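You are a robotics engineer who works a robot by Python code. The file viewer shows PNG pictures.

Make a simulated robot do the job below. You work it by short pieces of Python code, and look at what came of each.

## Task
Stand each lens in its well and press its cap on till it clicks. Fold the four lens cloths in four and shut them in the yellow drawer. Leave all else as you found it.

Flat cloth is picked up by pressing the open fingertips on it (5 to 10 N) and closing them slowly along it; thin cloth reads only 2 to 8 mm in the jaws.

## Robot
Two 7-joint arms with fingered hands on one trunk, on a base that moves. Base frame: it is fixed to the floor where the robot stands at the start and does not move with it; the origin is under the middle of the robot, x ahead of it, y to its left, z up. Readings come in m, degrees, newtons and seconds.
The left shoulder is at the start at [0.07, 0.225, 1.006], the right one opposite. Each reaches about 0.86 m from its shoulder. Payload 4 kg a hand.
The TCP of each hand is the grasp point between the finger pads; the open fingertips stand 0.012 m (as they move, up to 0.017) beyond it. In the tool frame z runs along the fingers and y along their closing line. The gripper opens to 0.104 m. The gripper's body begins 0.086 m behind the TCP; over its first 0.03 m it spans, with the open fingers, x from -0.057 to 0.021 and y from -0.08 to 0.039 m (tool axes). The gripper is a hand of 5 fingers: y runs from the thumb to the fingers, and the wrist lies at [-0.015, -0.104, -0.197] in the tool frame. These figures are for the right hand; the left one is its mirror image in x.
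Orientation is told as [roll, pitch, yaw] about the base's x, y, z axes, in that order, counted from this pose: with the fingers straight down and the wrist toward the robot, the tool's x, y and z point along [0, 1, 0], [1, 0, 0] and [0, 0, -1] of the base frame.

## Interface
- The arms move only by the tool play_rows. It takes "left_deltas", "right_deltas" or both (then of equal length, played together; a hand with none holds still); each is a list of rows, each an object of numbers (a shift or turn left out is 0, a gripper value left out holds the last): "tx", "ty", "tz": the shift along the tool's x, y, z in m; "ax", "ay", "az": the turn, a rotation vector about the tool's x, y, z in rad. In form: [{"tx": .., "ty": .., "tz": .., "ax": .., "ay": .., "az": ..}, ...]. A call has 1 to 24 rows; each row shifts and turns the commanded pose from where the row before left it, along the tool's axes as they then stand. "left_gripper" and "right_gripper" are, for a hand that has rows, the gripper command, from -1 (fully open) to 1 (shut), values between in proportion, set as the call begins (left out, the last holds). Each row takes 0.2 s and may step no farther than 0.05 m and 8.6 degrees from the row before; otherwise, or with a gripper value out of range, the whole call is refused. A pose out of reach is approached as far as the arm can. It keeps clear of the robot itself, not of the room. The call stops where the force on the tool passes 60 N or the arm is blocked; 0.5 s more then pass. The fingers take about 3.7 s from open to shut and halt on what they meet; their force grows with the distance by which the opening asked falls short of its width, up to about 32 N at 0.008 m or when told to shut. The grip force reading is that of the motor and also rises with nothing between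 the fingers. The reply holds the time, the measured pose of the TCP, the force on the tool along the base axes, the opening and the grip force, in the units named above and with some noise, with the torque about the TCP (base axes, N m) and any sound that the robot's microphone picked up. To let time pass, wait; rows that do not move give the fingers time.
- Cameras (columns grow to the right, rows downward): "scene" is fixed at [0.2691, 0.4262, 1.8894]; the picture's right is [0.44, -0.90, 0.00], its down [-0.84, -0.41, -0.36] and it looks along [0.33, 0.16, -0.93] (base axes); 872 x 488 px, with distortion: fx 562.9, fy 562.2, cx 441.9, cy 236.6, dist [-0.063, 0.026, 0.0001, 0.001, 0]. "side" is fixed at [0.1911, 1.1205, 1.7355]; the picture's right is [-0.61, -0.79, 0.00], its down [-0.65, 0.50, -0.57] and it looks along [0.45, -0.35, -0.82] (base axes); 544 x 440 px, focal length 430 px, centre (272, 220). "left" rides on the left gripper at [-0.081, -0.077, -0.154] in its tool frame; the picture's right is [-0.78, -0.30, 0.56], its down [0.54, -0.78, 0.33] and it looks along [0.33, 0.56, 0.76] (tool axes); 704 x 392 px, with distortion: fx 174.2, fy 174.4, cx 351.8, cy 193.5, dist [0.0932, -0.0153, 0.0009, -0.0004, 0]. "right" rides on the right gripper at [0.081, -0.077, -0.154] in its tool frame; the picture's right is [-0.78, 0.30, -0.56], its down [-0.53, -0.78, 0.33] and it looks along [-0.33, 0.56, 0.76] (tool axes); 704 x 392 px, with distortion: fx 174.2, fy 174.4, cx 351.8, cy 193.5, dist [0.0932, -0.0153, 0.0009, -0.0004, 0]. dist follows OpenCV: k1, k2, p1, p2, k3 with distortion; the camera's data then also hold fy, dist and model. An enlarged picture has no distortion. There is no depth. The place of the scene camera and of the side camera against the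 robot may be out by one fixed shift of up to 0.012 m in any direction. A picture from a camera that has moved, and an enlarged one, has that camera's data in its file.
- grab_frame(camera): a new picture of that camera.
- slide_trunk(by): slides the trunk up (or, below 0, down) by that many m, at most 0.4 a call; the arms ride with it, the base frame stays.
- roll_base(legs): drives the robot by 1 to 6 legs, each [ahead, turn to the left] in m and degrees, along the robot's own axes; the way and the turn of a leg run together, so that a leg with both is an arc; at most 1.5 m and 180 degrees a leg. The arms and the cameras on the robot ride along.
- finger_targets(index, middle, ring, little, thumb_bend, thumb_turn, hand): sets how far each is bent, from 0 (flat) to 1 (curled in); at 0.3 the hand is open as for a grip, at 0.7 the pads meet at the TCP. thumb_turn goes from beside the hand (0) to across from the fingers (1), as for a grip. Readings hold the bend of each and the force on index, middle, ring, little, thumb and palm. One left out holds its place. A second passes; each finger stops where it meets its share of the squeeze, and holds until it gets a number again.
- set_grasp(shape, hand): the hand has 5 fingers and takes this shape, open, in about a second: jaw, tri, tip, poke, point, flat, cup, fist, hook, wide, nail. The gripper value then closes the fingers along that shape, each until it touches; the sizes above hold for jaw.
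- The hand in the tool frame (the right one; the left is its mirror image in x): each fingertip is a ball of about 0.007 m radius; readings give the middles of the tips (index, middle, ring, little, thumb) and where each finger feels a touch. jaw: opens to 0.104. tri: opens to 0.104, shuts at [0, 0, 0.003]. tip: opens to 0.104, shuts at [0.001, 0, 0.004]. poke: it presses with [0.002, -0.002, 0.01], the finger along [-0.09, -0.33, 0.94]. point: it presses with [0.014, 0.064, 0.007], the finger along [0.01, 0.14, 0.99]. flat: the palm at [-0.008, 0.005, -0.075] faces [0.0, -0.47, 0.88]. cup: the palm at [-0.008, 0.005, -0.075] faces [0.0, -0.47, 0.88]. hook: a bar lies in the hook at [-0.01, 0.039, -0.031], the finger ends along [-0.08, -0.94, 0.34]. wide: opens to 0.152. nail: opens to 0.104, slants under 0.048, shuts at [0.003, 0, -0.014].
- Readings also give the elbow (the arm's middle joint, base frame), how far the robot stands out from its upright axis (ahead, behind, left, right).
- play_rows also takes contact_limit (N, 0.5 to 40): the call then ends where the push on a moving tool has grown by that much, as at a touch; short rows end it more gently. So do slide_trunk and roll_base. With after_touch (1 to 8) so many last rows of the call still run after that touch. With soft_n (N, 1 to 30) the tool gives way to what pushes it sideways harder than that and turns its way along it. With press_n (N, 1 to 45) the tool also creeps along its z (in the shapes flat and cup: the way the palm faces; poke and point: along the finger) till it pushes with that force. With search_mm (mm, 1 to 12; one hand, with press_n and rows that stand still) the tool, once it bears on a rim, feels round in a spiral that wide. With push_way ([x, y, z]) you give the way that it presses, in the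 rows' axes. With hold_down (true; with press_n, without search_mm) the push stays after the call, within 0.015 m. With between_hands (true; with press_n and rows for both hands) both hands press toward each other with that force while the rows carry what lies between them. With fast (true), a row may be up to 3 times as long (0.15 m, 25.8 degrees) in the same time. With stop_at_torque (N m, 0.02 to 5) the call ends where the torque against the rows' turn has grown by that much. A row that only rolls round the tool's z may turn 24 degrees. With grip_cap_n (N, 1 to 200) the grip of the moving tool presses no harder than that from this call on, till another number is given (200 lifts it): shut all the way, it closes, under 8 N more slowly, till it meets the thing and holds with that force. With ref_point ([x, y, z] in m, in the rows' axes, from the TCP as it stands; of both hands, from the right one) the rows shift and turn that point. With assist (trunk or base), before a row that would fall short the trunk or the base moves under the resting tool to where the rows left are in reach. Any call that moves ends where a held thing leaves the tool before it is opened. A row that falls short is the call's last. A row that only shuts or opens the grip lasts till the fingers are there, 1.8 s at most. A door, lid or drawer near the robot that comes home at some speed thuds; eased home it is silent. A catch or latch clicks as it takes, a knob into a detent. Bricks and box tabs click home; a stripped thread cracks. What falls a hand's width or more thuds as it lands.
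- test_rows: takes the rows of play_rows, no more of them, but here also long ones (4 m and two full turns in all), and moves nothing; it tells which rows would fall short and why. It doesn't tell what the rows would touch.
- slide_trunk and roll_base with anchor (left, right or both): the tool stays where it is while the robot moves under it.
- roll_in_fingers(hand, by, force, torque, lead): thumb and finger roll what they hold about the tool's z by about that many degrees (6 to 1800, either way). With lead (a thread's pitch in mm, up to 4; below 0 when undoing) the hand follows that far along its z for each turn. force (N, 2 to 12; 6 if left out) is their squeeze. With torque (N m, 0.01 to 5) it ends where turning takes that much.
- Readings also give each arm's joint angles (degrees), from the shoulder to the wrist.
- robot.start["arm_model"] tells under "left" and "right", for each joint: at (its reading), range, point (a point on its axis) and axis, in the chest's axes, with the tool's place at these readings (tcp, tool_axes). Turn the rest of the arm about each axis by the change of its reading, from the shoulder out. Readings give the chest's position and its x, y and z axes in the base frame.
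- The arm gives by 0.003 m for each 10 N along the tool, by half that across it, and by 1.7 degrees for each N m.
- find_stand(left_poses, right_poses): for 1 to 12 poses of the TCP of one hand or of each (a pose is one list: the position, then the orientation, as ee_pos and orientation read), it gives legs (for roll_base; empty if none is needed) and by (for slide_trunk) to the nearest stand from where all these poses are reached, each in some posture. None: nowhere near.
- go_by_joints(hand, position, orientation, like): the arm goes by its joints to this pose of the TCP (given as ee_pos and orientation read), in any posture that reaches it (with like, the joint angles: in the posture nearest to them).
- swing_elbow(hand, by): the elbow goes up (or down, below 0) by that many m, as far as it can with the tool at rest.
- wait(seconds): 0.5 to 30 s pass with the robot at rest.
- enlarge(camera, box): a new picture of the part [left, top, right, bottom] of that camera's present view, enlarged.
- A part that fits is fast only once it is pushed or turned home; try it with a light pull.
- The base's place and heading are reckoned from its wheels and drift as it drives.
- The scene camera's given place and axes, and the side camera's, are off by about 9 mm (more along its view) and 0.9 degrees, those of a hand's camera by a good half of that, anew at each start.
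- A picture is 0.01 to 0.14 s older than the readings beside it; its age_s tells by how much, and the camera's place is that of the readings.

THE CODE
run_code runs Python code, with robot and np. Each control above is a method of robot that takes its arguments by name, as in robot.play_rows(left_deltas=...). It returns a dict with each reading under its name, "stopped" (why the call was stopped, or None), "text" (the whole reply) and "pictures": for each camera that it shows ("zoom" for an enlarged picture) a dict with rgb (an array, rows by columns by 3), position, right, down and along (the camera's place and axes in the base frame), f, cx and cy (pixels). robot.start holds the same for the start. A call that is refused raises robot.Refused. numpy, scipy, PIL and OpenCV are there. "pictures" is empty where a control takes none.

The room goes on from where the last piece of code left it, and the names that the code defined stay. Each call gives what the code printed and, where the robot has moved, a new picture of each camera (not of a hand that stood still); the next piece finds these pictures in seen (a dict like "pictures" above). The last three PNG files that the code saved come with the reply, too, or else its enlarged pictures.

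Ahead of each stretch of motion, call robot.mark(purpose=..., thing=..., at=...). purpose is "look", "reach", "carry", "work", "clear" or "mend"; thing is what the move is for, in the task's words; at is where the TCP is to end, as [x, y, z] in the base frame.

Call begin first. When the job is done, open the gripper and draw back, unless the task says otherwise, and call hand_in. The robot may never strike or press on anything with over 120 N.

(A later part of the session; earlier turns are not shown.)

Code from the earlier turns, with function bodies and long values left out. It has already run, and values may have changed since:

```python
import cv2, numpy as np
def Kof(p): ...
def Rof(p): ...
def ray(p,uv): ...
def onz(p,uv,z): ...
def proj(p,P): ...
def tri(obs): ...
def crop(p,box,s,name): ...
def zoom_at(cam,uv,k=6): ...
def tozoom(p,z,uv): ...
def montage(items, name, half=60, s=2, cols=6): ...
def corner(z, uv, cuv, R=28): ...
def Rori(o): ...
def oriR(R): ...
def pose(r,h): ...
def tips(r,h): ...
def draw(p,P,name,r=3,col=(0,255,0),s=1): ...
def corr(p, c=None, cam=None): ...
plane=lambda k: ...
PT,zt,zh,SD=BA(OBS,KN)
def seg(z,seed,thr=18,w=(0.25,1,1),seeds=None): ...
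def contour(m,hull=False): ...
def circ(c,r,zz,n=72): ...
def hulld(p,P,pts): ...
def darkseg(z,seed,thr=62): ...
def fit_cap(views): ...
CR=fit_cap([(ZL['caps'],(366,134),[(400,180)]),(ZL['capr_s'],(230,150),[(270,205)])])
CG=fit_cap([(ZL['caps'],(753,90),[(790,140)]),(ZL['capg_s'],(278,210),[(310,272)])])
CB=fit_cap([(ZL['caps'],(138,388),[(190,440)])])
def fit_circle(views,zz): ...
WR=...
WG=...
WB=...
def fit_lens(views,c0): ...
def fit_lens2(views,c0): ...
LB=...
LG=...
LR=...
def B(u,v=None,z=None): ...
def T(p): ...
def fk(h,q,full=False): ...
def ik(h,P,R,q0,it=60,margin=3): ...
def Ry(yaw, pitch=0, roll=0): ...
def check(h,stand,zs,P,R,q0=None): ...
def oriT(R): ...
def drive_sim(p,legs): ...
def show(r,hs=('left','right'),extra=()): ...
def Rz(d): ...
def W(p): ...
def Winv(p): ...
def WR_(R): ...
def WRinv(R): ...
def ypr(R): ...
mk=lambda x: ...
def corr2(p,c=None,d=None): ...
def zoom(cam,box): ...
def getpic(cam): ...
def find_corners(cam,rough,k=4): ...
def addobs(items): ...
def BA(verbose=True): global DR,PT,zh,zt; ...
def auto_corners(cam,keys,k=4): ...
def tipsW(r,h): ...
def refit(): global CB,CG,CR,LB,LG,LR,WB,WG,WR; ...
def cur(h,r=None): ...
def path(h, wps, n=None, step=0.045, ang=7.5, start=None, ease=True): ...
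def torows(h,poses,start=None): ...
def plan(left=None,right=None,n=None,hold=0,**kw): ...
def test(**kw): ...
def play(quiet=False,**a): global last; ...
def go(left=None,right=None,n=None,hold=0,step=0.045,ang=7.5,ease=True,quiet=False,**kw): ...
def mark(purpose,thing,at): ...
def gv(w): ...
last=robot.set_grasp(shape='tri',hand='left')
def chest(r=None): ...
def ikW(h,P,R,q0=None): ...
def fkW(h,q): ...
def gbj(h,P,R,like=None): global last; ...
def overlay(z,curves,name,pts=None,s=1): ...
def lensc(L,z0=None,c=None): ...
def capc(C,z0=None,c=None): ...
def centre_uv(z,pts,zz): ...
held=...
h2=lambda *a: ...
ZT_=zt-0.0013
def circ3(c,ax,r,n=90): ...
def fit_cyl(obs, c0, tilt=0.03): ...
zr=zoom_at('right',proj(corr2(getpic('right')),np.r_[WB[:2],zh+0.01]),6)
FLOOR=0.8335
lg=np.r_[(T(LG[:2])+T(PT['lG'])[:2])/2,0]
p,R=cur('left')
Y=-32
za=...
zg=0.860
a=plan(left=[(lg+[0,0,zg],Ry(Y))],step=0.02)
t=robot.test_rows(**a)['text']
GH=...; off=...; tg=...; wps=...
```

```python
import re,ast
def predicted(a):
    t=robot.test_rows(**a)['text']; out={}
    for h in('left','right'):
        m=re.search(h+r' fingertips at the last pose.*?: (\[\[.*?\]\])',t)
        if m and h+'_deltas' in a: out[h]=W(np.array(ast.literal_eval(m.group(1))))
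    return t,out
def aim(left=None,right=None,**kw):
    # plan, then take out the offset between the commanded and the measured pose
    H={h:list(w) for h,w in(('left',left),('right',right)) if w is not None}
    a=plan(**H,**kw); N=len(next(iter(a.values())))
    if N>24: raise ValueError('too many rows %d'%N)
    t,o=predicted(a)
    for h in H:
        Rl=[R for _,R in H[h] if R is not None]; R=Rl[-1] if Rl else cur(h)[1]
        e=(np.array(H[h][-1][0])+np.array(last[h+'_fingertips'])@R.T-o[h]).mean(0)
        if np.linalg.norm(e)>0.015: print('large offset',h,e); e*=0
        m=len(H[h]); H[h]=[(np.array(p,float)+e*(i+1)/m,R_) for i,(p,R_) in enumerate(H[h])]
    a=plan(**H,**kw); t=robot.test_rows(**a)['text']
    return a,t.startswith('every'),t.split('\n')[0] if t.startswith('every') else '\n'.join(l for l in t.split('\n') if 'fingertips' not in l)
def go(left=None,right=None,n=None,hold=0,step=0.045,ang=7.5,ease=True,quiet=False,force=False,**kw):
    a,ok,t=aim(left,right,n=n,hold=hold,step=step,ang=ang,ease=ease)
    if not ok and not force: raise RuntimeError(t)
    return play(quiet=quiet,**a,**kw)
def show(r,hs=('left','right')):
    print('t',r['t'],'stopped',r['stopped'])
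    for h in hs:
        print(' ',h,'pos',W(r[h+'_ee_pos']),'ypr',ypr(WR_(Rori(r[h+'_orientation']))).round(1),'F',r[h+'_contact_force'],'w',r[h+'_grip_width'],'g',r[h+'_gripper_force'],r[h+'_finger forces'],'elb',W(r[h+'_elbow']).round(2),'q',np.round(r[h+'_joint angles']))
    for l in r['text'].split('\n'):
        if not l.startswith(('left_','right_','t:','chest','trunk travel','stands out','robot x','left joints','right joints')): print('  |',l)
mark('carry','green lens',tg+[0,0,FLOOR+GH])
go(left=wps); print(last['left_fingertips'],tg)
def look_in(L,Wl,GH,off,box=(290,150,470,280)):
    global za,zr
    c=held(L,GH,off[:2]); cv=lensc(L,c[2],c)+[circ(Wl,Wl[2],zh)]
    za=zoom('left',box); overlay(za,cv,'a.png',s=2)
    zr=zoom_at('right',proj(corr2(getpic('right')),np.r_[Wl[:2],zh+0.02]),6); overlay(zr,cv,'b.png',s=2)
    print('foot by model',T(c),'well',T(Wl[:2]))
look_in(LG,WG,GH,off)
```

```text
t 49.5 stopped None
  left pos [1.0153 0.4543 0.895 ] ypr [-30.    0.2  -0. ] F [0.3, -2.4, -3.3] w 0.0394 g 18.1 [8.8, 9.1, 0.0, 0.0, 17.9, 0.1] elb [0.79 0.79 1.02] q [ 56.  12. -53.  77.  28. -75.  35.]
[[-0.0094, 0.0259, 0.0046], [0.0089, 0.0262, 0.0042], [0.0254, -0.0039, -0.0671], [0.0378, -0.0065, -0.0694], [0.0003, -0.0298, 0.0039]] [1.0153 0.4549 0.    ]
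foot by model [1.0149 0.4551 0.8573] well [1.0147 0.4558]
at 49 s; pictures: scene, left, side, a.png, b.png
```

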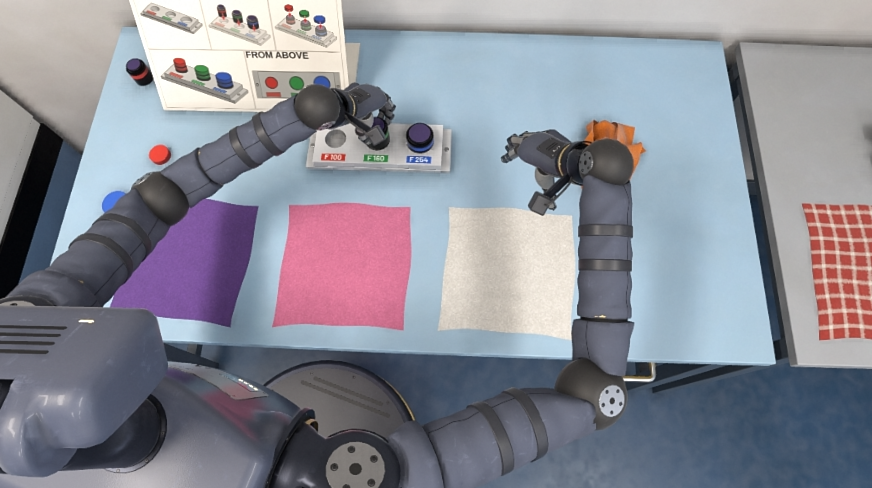

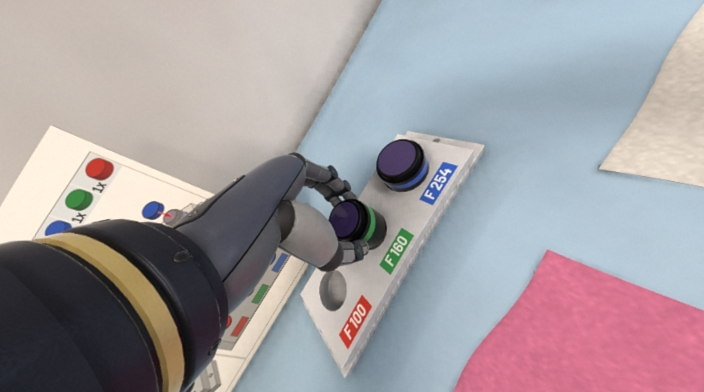

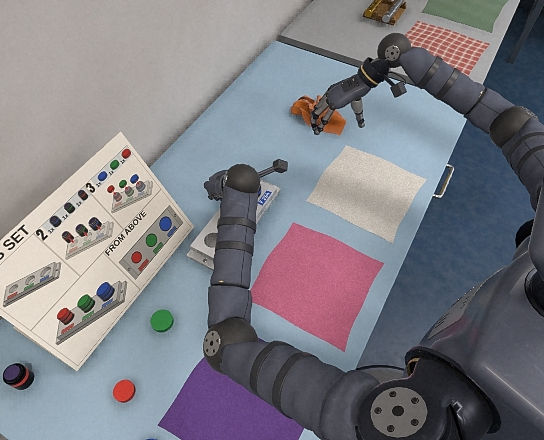

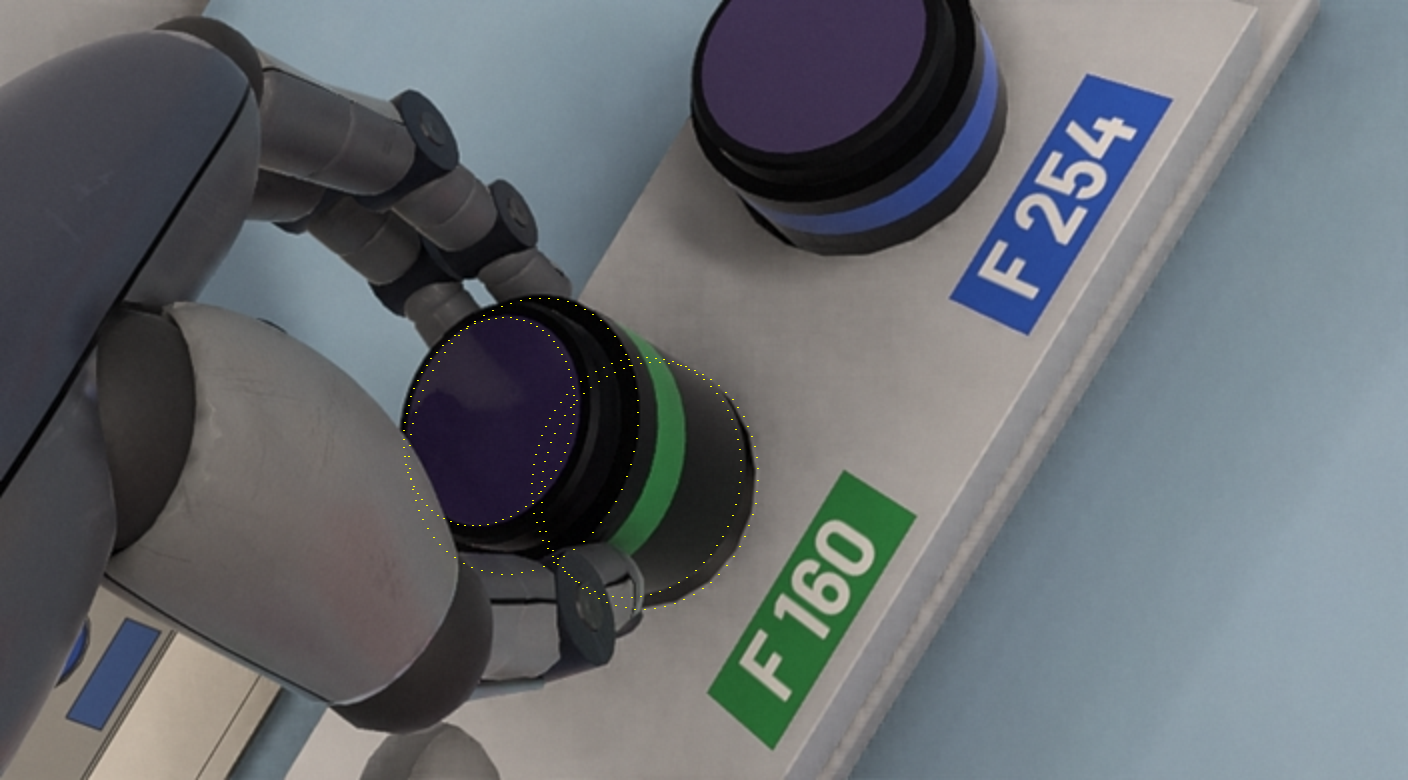

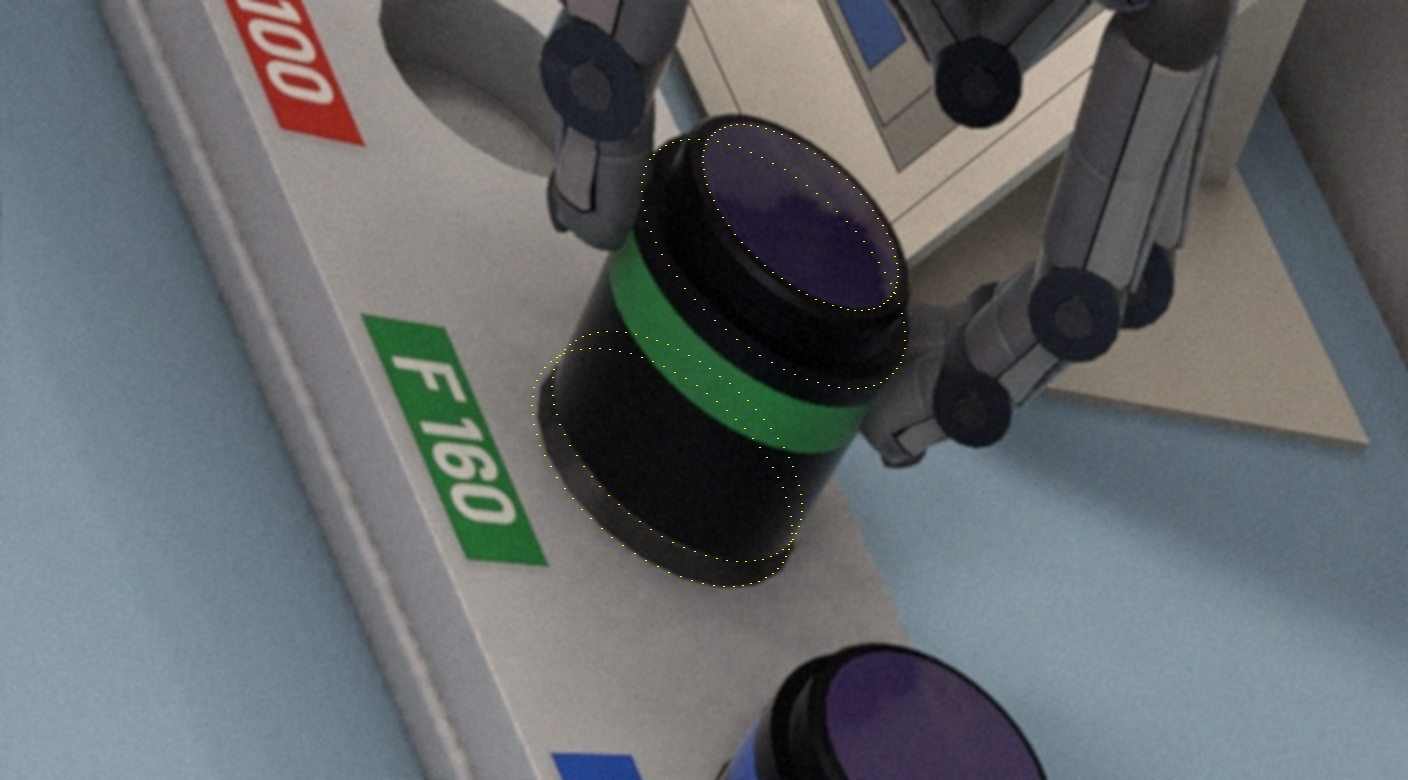

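```python
def seat_lens(Wl,off,GH):
    p,R=cur('left'); d=np.r_[T(Wl[:2])-(p+R@[off[0],off[1],0])[:2],0]; D=p[2]-(FLOOR+GH)+0.002
    return play(left_deltas=torows('left',[(p+d+[0,0,-z],R) for z in np.linspace(0,D,8)[1:]]),contact_limit=7)
r=seat_lens(WG,off,GH)
zfoot=cur('left')[0][2]-GH; print('foot z',zfoot)
lr=np.r_[T(LR[:2]),0]
if zfoot<FLOOR+0.002:
    p,R=cur('left'); mark('clear','green lens',p+[0,0,0.03])
    play(left_deltas=[{'tx':0.0}],left_gripper=gv(0.066))
    mark('reach','red lens',lr+[0,0,0.861])
    go(left=[(p+[0,0,0.03],R),(p+[-0.025,0.05,0.05],R),((0.98,0.88,0.925),Ry(-3)),((1.06,1.012,0.915),Ry(5)),(lr+[0,0,0.898],Ry(5))])
    za=zoom('left',[290,150,470,290]); overlay(za,lensc(LR),'a.png',tipsW(last,'left')[[0,1,4]],s=2)
```

```text
t 51.3 stopped None
  left pos [1.0158 0.4546 0.8709] ypr [-30.    0.4   0. ] F [2.0, 0.4, -1.0] w 0.0394 g 17.6 [8.7, 9.9, 0.1, 0.0, 18.1, 0.1] elb [0.79 0.79 1.01] q [ 55.  12. -54.  75.  28. -72.  35.]
foot z 0.8331957456995222
t 52.8 stopped None
  left pos [1.0152 0.4548 0.8688] ypr [-30.    0.3   0. ] F [-0.7, -0.5, -0.7] w 0.0648 g 0.1 [0.0, 0.0, 0.0, 0.0, 0.1, 0.0] elb [0.79 0.79 1.01] q [ 54.  12. -54.  75.  28. -72.  36.]
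t 56.9 stopped None
  left pos [1.1755 1.0093 0.8978] ypr [ 5.2 -0.3 -0.3] F [-0.6, -1.7, -0.3] w 0.0648 g 0.1 [0.0, 0.0, 0.0, 0.0, 0.0, 0.0] elb [0.76 1.   1.08] q [ 54.  51. -30.  47.  50. -59.   6.]
at 57 s; pictures: scene, left, side, a.png
```

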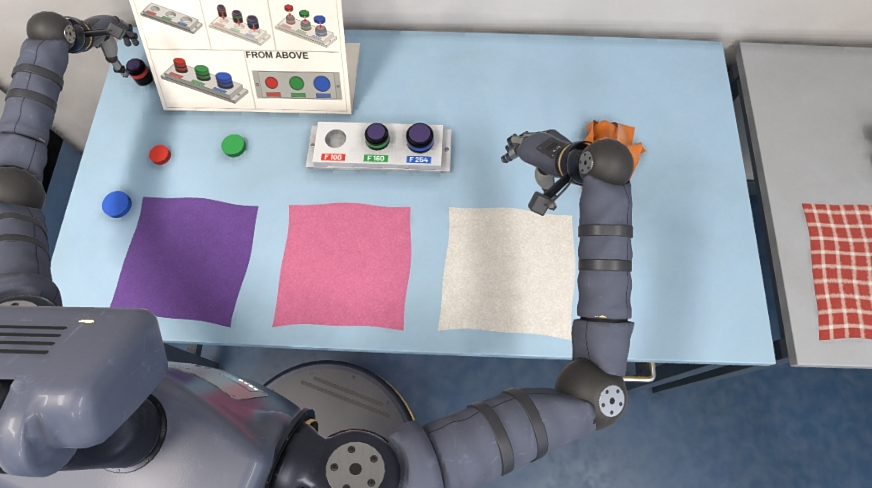

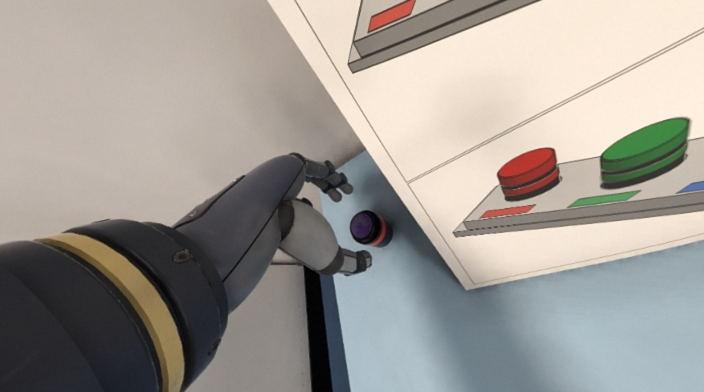

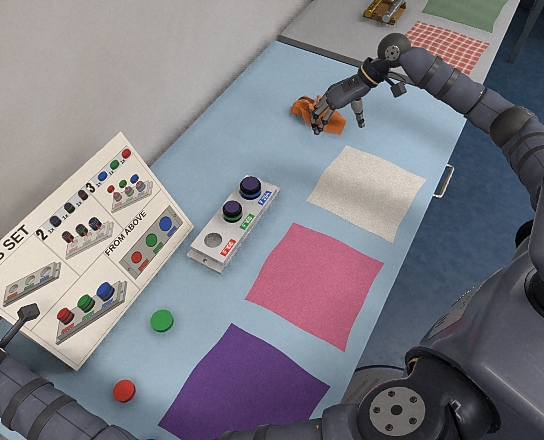

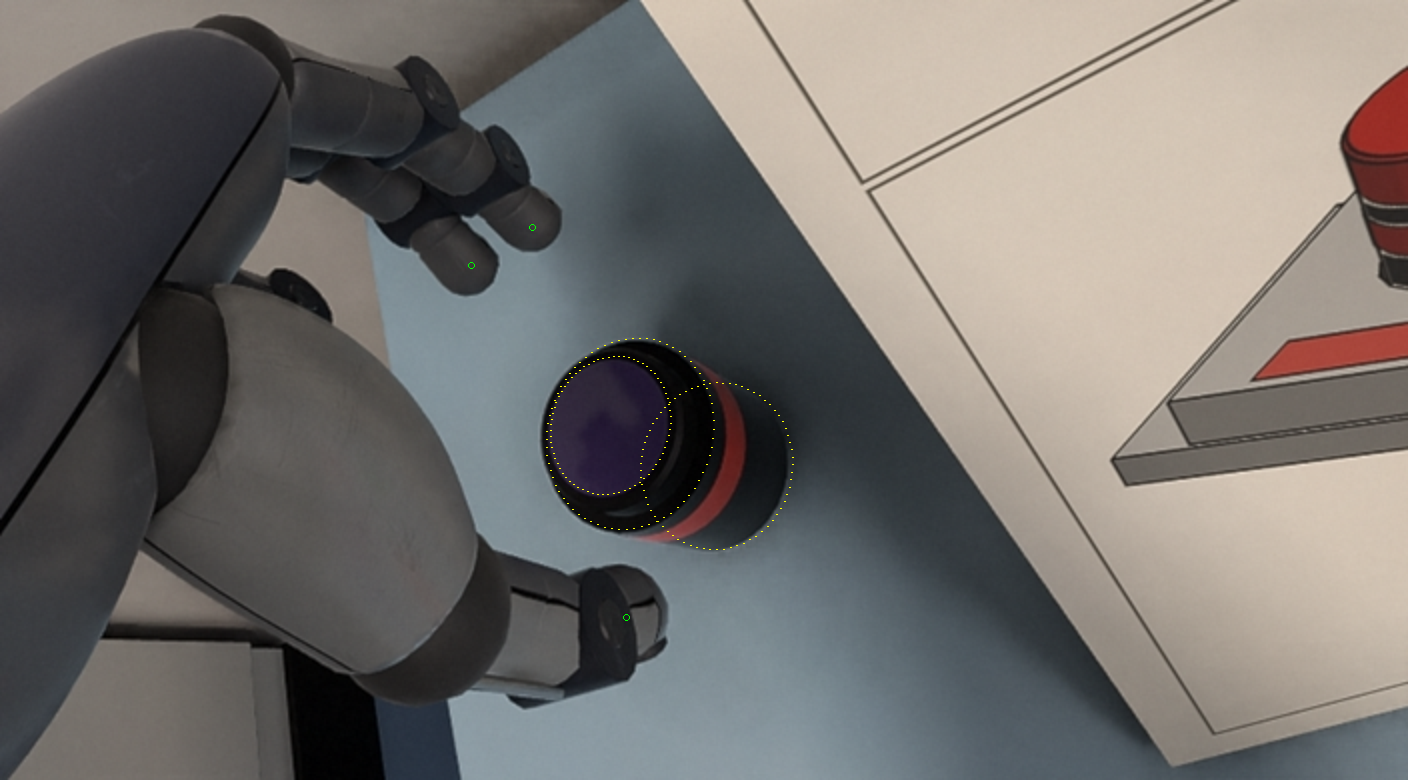

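```python
go(left=[(lr+[0,0,0.860],Ry(5))],step=0.02)
play(left_deltas=[{'tx':0.0}],left_gripper=1,grip_cap_n=18); print(last['left_fingertips'])
GH=cur('left')[0][2]-ZT_
ft=np.array(last['left_fingertips']); off=np.array([0.0003,(ft[:2,1].mean()+ft[4,1])/2+0.001,0]); print(off)
wr=np.r_[T(WR[:2]),0]; tg=wr-Ry(-25)@off
if last['left_grip_width']>0.025:
    mark('carry','red lens',tg+[0,0,FLOOR+GH])
    go(left=[(lr+[-0.008,0,0.885],Ry(5)),((1.06,1.008,0.905),Ry(5)),((0.98,0.88,0.915),Ry(-3)),(tg+[-0.01,0.04,0.912],Ry(-23)),(tg+[0,0,zh+GH+0.006],Ry(-25))])
    look_in(LR,WR,GH,off)
```

```text
t 58.0 stopped None
  left pos [1.1758 1.0087 0.8594] ypr [5.2 0.3 0.4] F [-0.1, 0.4, -0.3] w 0.0648 g 0.1 [0.1, 0.0, 0.1, 0.0, 0.1, 0.0] elb [0.76 0.99 1.06] q [ 51.  49. -30.  44.  49. -54.   6.]
t 59.9 stopped None
  left pos [1.176  1.0091 0.8593] ypr [5.2 0.3 0.4] F [0.6, 0.7, -0.4] w 0.0341 g 17.8 [8.2, 8.8, 0.0, 0.1, 15.9, 0.1] elb [0.76 0.99 1.06] q [ 51.  49. -30.  44.  49. -54.   6.]
[[-0.0086, 0.0239, 0.0045], [0.0088, 0.0233, 0.0035], [0.0246, -0.0074, -0.0593], [0.0366, -0.0076, -0.0652], [-0.0005, -0.0256, 0.0029]]
[0.0003 0.     0.    ]
t 63.6 stopped None
  left pos [1.0142 0.5432 0.8956] ypr [-25.2  -0.2  -0.3] F [0.7, -1.6, -2.2] w 0.0329 g 17.6 [8.1, 8.7, 0.0, 0.0, 16.1, 0.0] elb [0.78 0.86 1.01] q [ 50.  24. -48.  90.  30. -79.  37.]
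foot by model [1.0141 0.5433 0.8574] well [1.0145 0.5436]
at 64 s; pictures: scene, left, side, a.png, b.png
```

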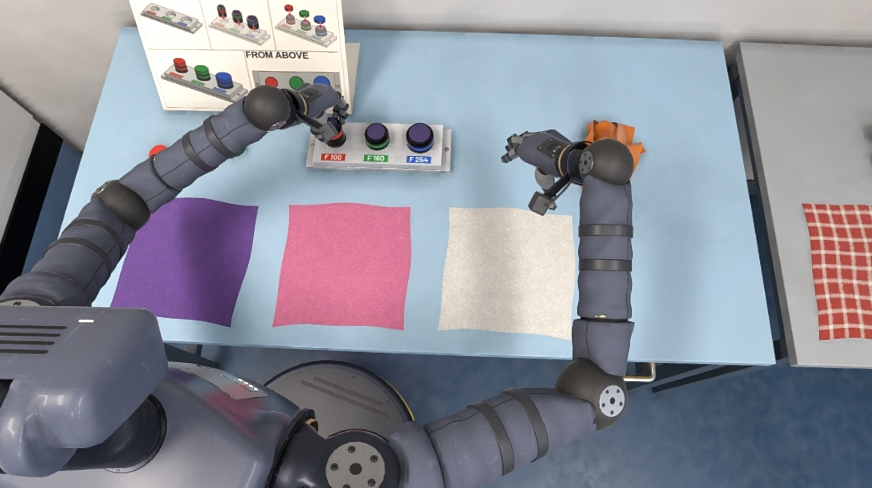

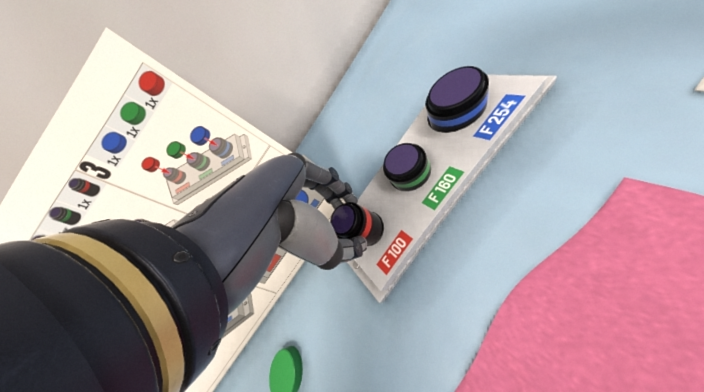

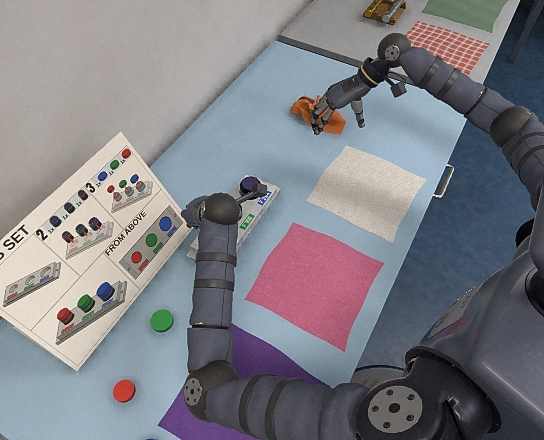

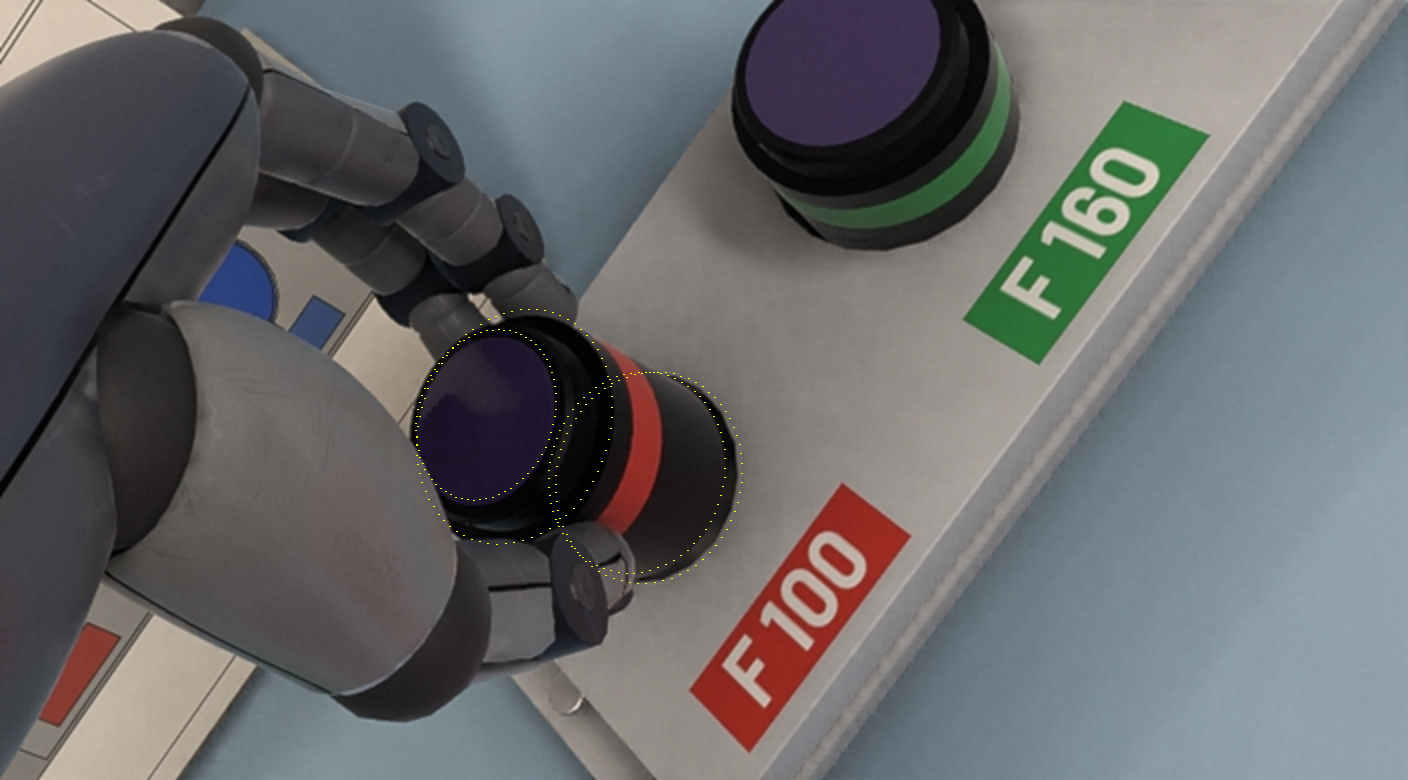

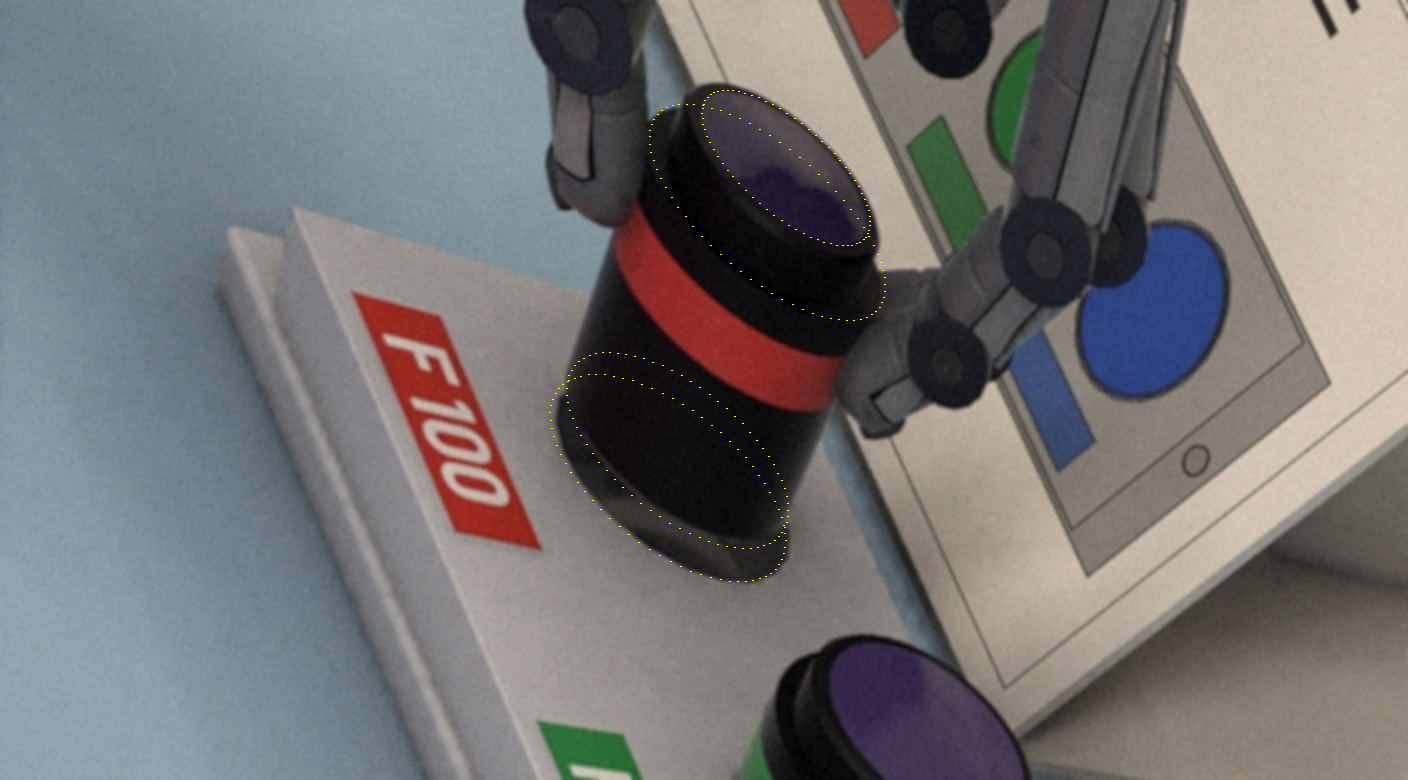

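```python
off[1]=-0.0007
r=seat_lens(WR,off,GH)
zfoot=cur('left')[0][2]-GH; print('foot z',zfoot)
cg=np.r_[T(CG[:2]),0]; cr=np.r_[T(CR[:2]),0]; cb=np.r_[T(CB[:2]),0]
if zfoot<FLOOR+0.002:
    p,R=cur('left'); mark('clear','red lens',p+[0,0,0.03])
    play(left_deltas=[{'tx':0.0}],left_gripper=gv(0.066))
    mark('reach','green cap',cg+[0,0,0.834])
    go(left=[(p+[0,0,0.03],R),(p+[-0.008,0.05,0.042],R),(cg+[0,-0.02,0.89],Ry(-22)),(cg+[0,0,0.86],Ry(-22))])
    za=zoom('left',[290,150,470,290]); overlay(za,capc(CG),'a.png',tipsW(last,'left')[[0,1,4]],s=2)
    ZS1=zoom('scene',[300,105,460,175]); ZR1=zoom('right',[262,30,372,150])
    overlay(ZS1,lensc(LB,FLOOR,WB)+lensc(LG,FLOOR,WG)+lensc(LR,FLOOR,WR),'b.png',s=2)
    overlay(ZR1,lensc(LB,FLOOR,WB)+lensc(LG,FLOOR,WG)+lensc(LR,FLOOR,WR),'c.png',s=2)
```

```text
t 65.4 stopped None
  left pos [1.0152 0.5427 0.8712] ypr [-25.1  -0.   -0.4] F [-1.7, -2.2, -0.4] w 0.0329 g 17.8 [8.4, 8.9, 0.0, 0.1, 16.5, 0.0] elb [0.77 0.86 1.  ] q [ 48.  24. -49.  88.  28. -76.  37.]
foot z 0.8329957456995222
t 67.1 stopped None
  left pos [1.0154 0.543  0.8699] ypr [-25.1  -0.1  -0.4] F [-0.3, -1.0, -1.8] w 0.0648 g 0.1 [0.0, 0.0, 0.1, 0.1, 0.1, 0.0] elb [0.77 0.86 1.  ] q [ 48.  24. -49.  88.  28. -76.  37.]
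t 69.2 stopped None
  left pos [1.0049 0.7668 0.86  ] ypr [-21.9   0.3   0.2] F [-0.7, -0.2, -2.0] w 0.0648 g 0.1 [0.0, 0.1, 0.0, 0.1, 0.1, 0.0] elb [0.69 1.04 1.03] q [ 30.  56. -34. 104.  44. -64.  30.]
at 69 s; pictures: scene, left, side, a.png, b.png, c.png
```

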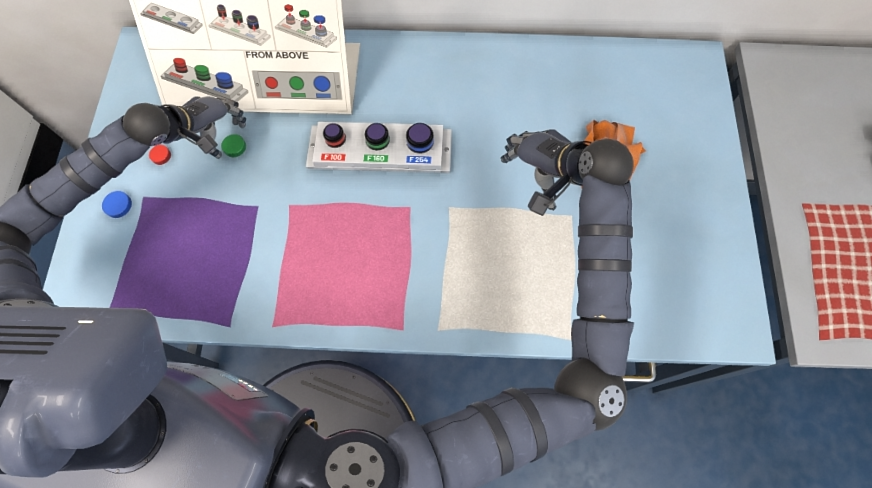

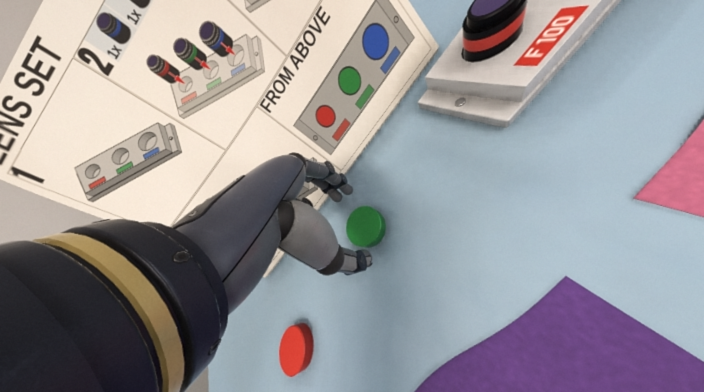

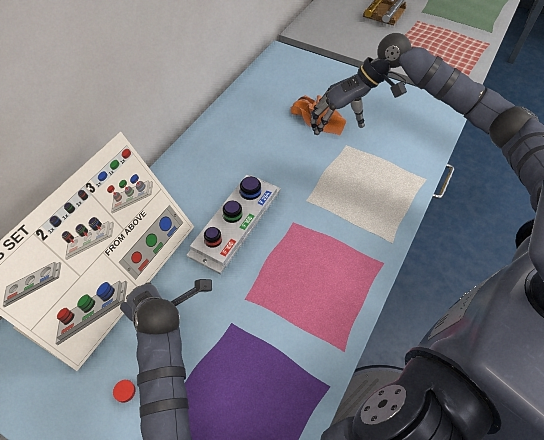

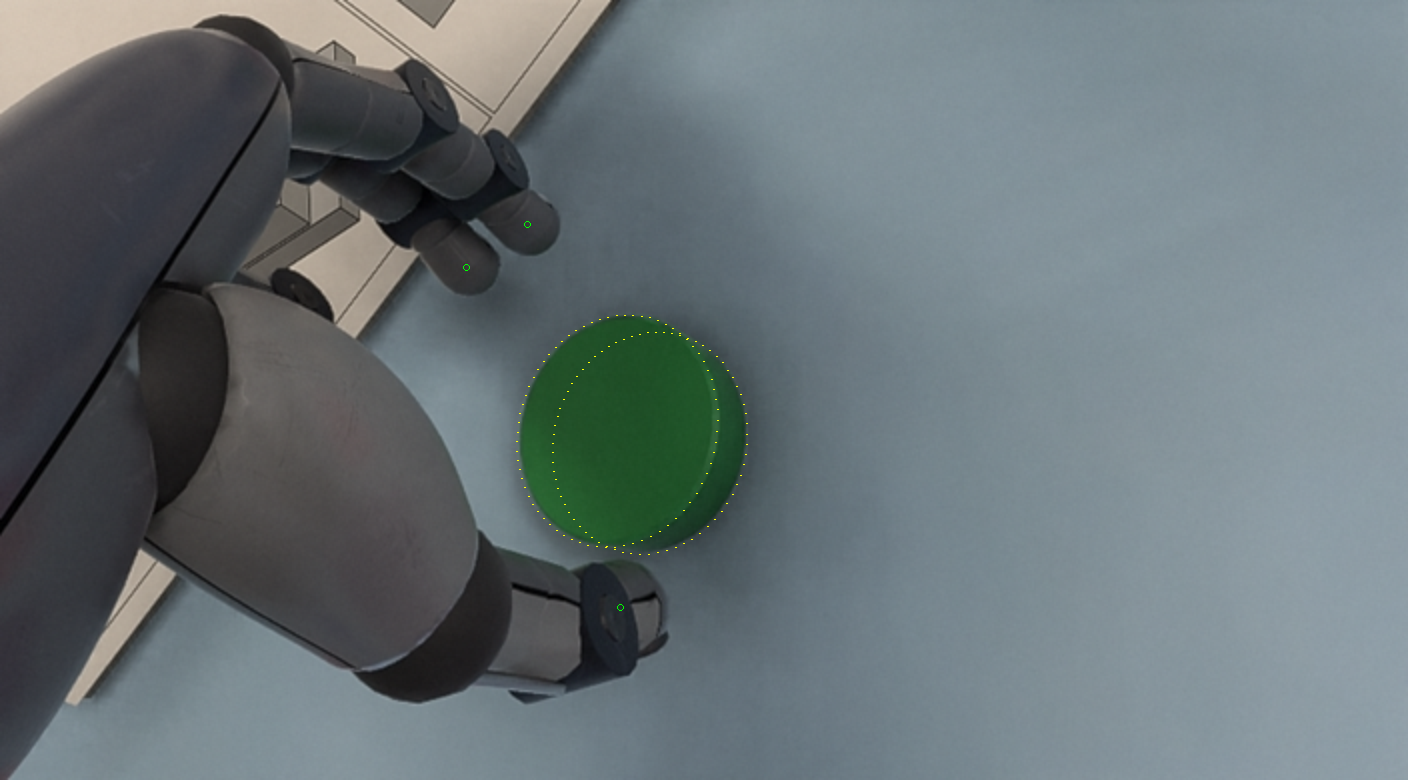

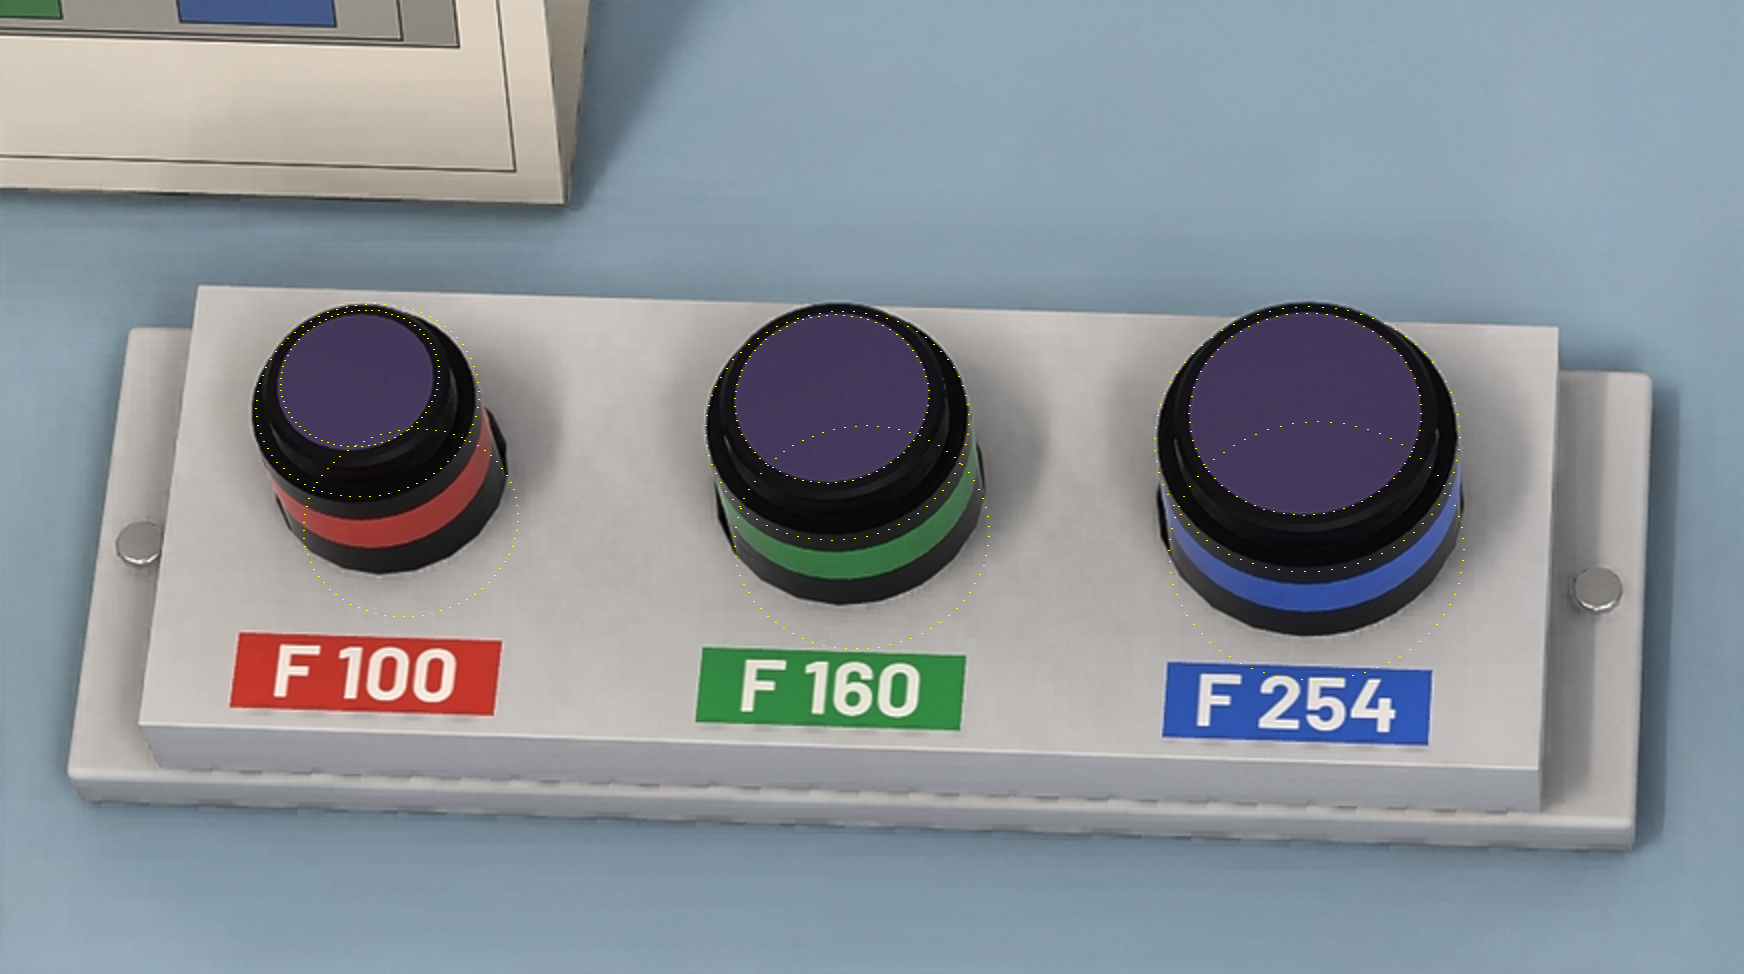

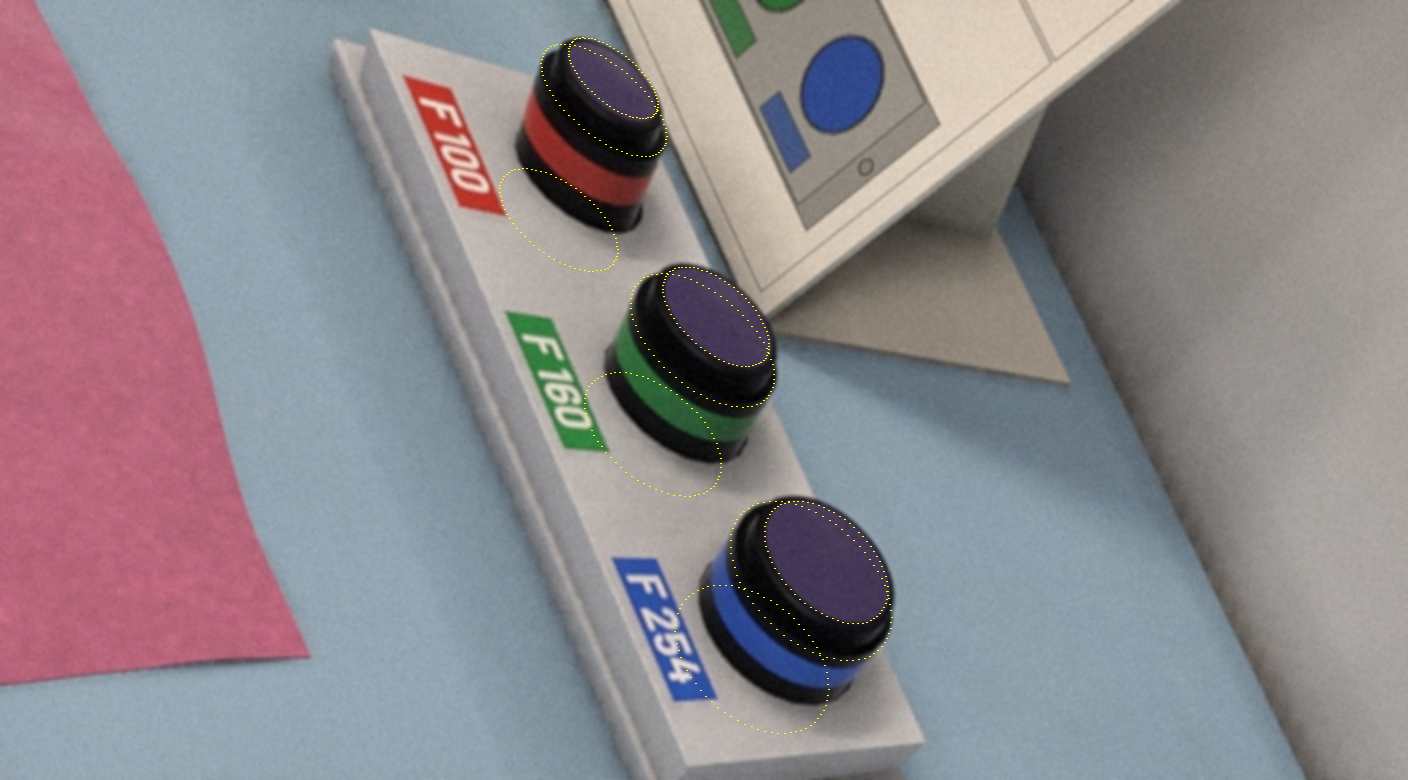

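```python
TOP={}
for nm,L,sd_ in (('r',LR,(178,190)),('g',LG,(416,198)),('b',LB,(652,206))):
    uv,x=centre_uv(ZS1,contour(seg(ZS1,sd_,14)),FLOOR+L[2]); TOP[nm]=np.r_[T(x[:2]),FLOOR+L[2]]; print(nm,TOP[nm],x[2])
def grab_cap(c,yaw,force=15):
    global CH,coff
    go(left=[(c+[0,0,0.8336],Ry(yaw))],step=0.015)
    play(left_deltas=[{'tx':0.0}],left_gripper=1,grip_cap_n=force); ft=np.array(last['left_fingertips']); print(ft[[0,1,4]])
    CH=cur('left')[0][2]-ZT_; coff=np.array([0.0,(ft[:2,1].mean()+ft[4,1])/2+0.0007,0]); print(CH,coff)
def look_cap(C,L,top):
    global za,zr
    c=held(None,CH,coff[:2]); cv=capc(C,c[2],c)+lensc(L,FLOOR,B(top))[::2]
    za=zoom('left',(290,150,470,280)); overlay(za,cv,'a.png',s=2)
    zr=zoom_at('right',proj(corr2(getpic('right')),B(top)),6); overlay(zr,cv,'b.png',s=2)
    print('cap foot by model',T(c),'lens top',top)
grab_cap(cg,-22)
if last['left_grip_width']>0.03:
    tg=TOP['g']-Ry(-28)@coff+[0,0,CH]
    mark('carry','green cap',tg+[0,0,-0.008])
    go(left=[(cg+[0,-0.004,0.86],Ry(-22)),(cg+[0,-0.11,0.918],Ry(-24)),(tg+[0,0.035,0.018],Ry(-28)),(tg+[0,0,0.005],Ry(-28))])
    look_cap(CG,LG,TOP['g'])
```

```text
r [1.0137 0.5443 0.886 ] 0.014499220483936216
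g [1.015  0.4557 0.8841] 0.018020563304639914
b [1.0153 0.3675 0.8837] 0.021517934708326455
t 70.1 stopped None
  left pos [1.0044 0.7665 0.8339] ypr [-21.9  -0.2   0. ] F [-0.1, 0.1, -1.1] w 0.0648 g 0.0 [0.0, 0.1, 0.0, 0.1, 0.1, 0.0] elb [0.69 1.04 1.02] q [ 28.  54. -35. 102.  42. -61.  30.]
t 71.8 stopped None
  left pos [1.0043 0.7663 0.8342] ypr [-21.9  -0.2   0. ] F [0.0, -0.1, -0.6] w 0.0412 g 14.9 [7.2, 7.3, 0.0, 0.0, 14.4, 0.0] elb [0.69 1.04 1.02] q [ 28.  54. -35. 102.  42. -61.  30.]
[[-0.0087  0.027   0.0041]
 [ 0.0093  0.0271  0.0039]
 [ 0.0006 -0.0303  0.0036]]
0.013103579466967052 [ 0.     -0.0009  0.    ]
t 74.1 stopped None
  left pos [1.0155 0.4544 0.9023] ypr [-27.9  -0.2   0.2] F [-0.3, -1.9, -0.3] w 0.04 g 15.1 [7.2, 6.5, 0.0, 0.0, 13.9, 0.0] elb [0.79 0.78 1.02] q [ 57.  12. -53.  77.  28. -77.  37.]
cap foot by model [1.0146 0.4549 0.8892] lens top [1.015  0.4557 0.8841]
at 74 s; pictures: scene, left, side, a.png, b.png
```

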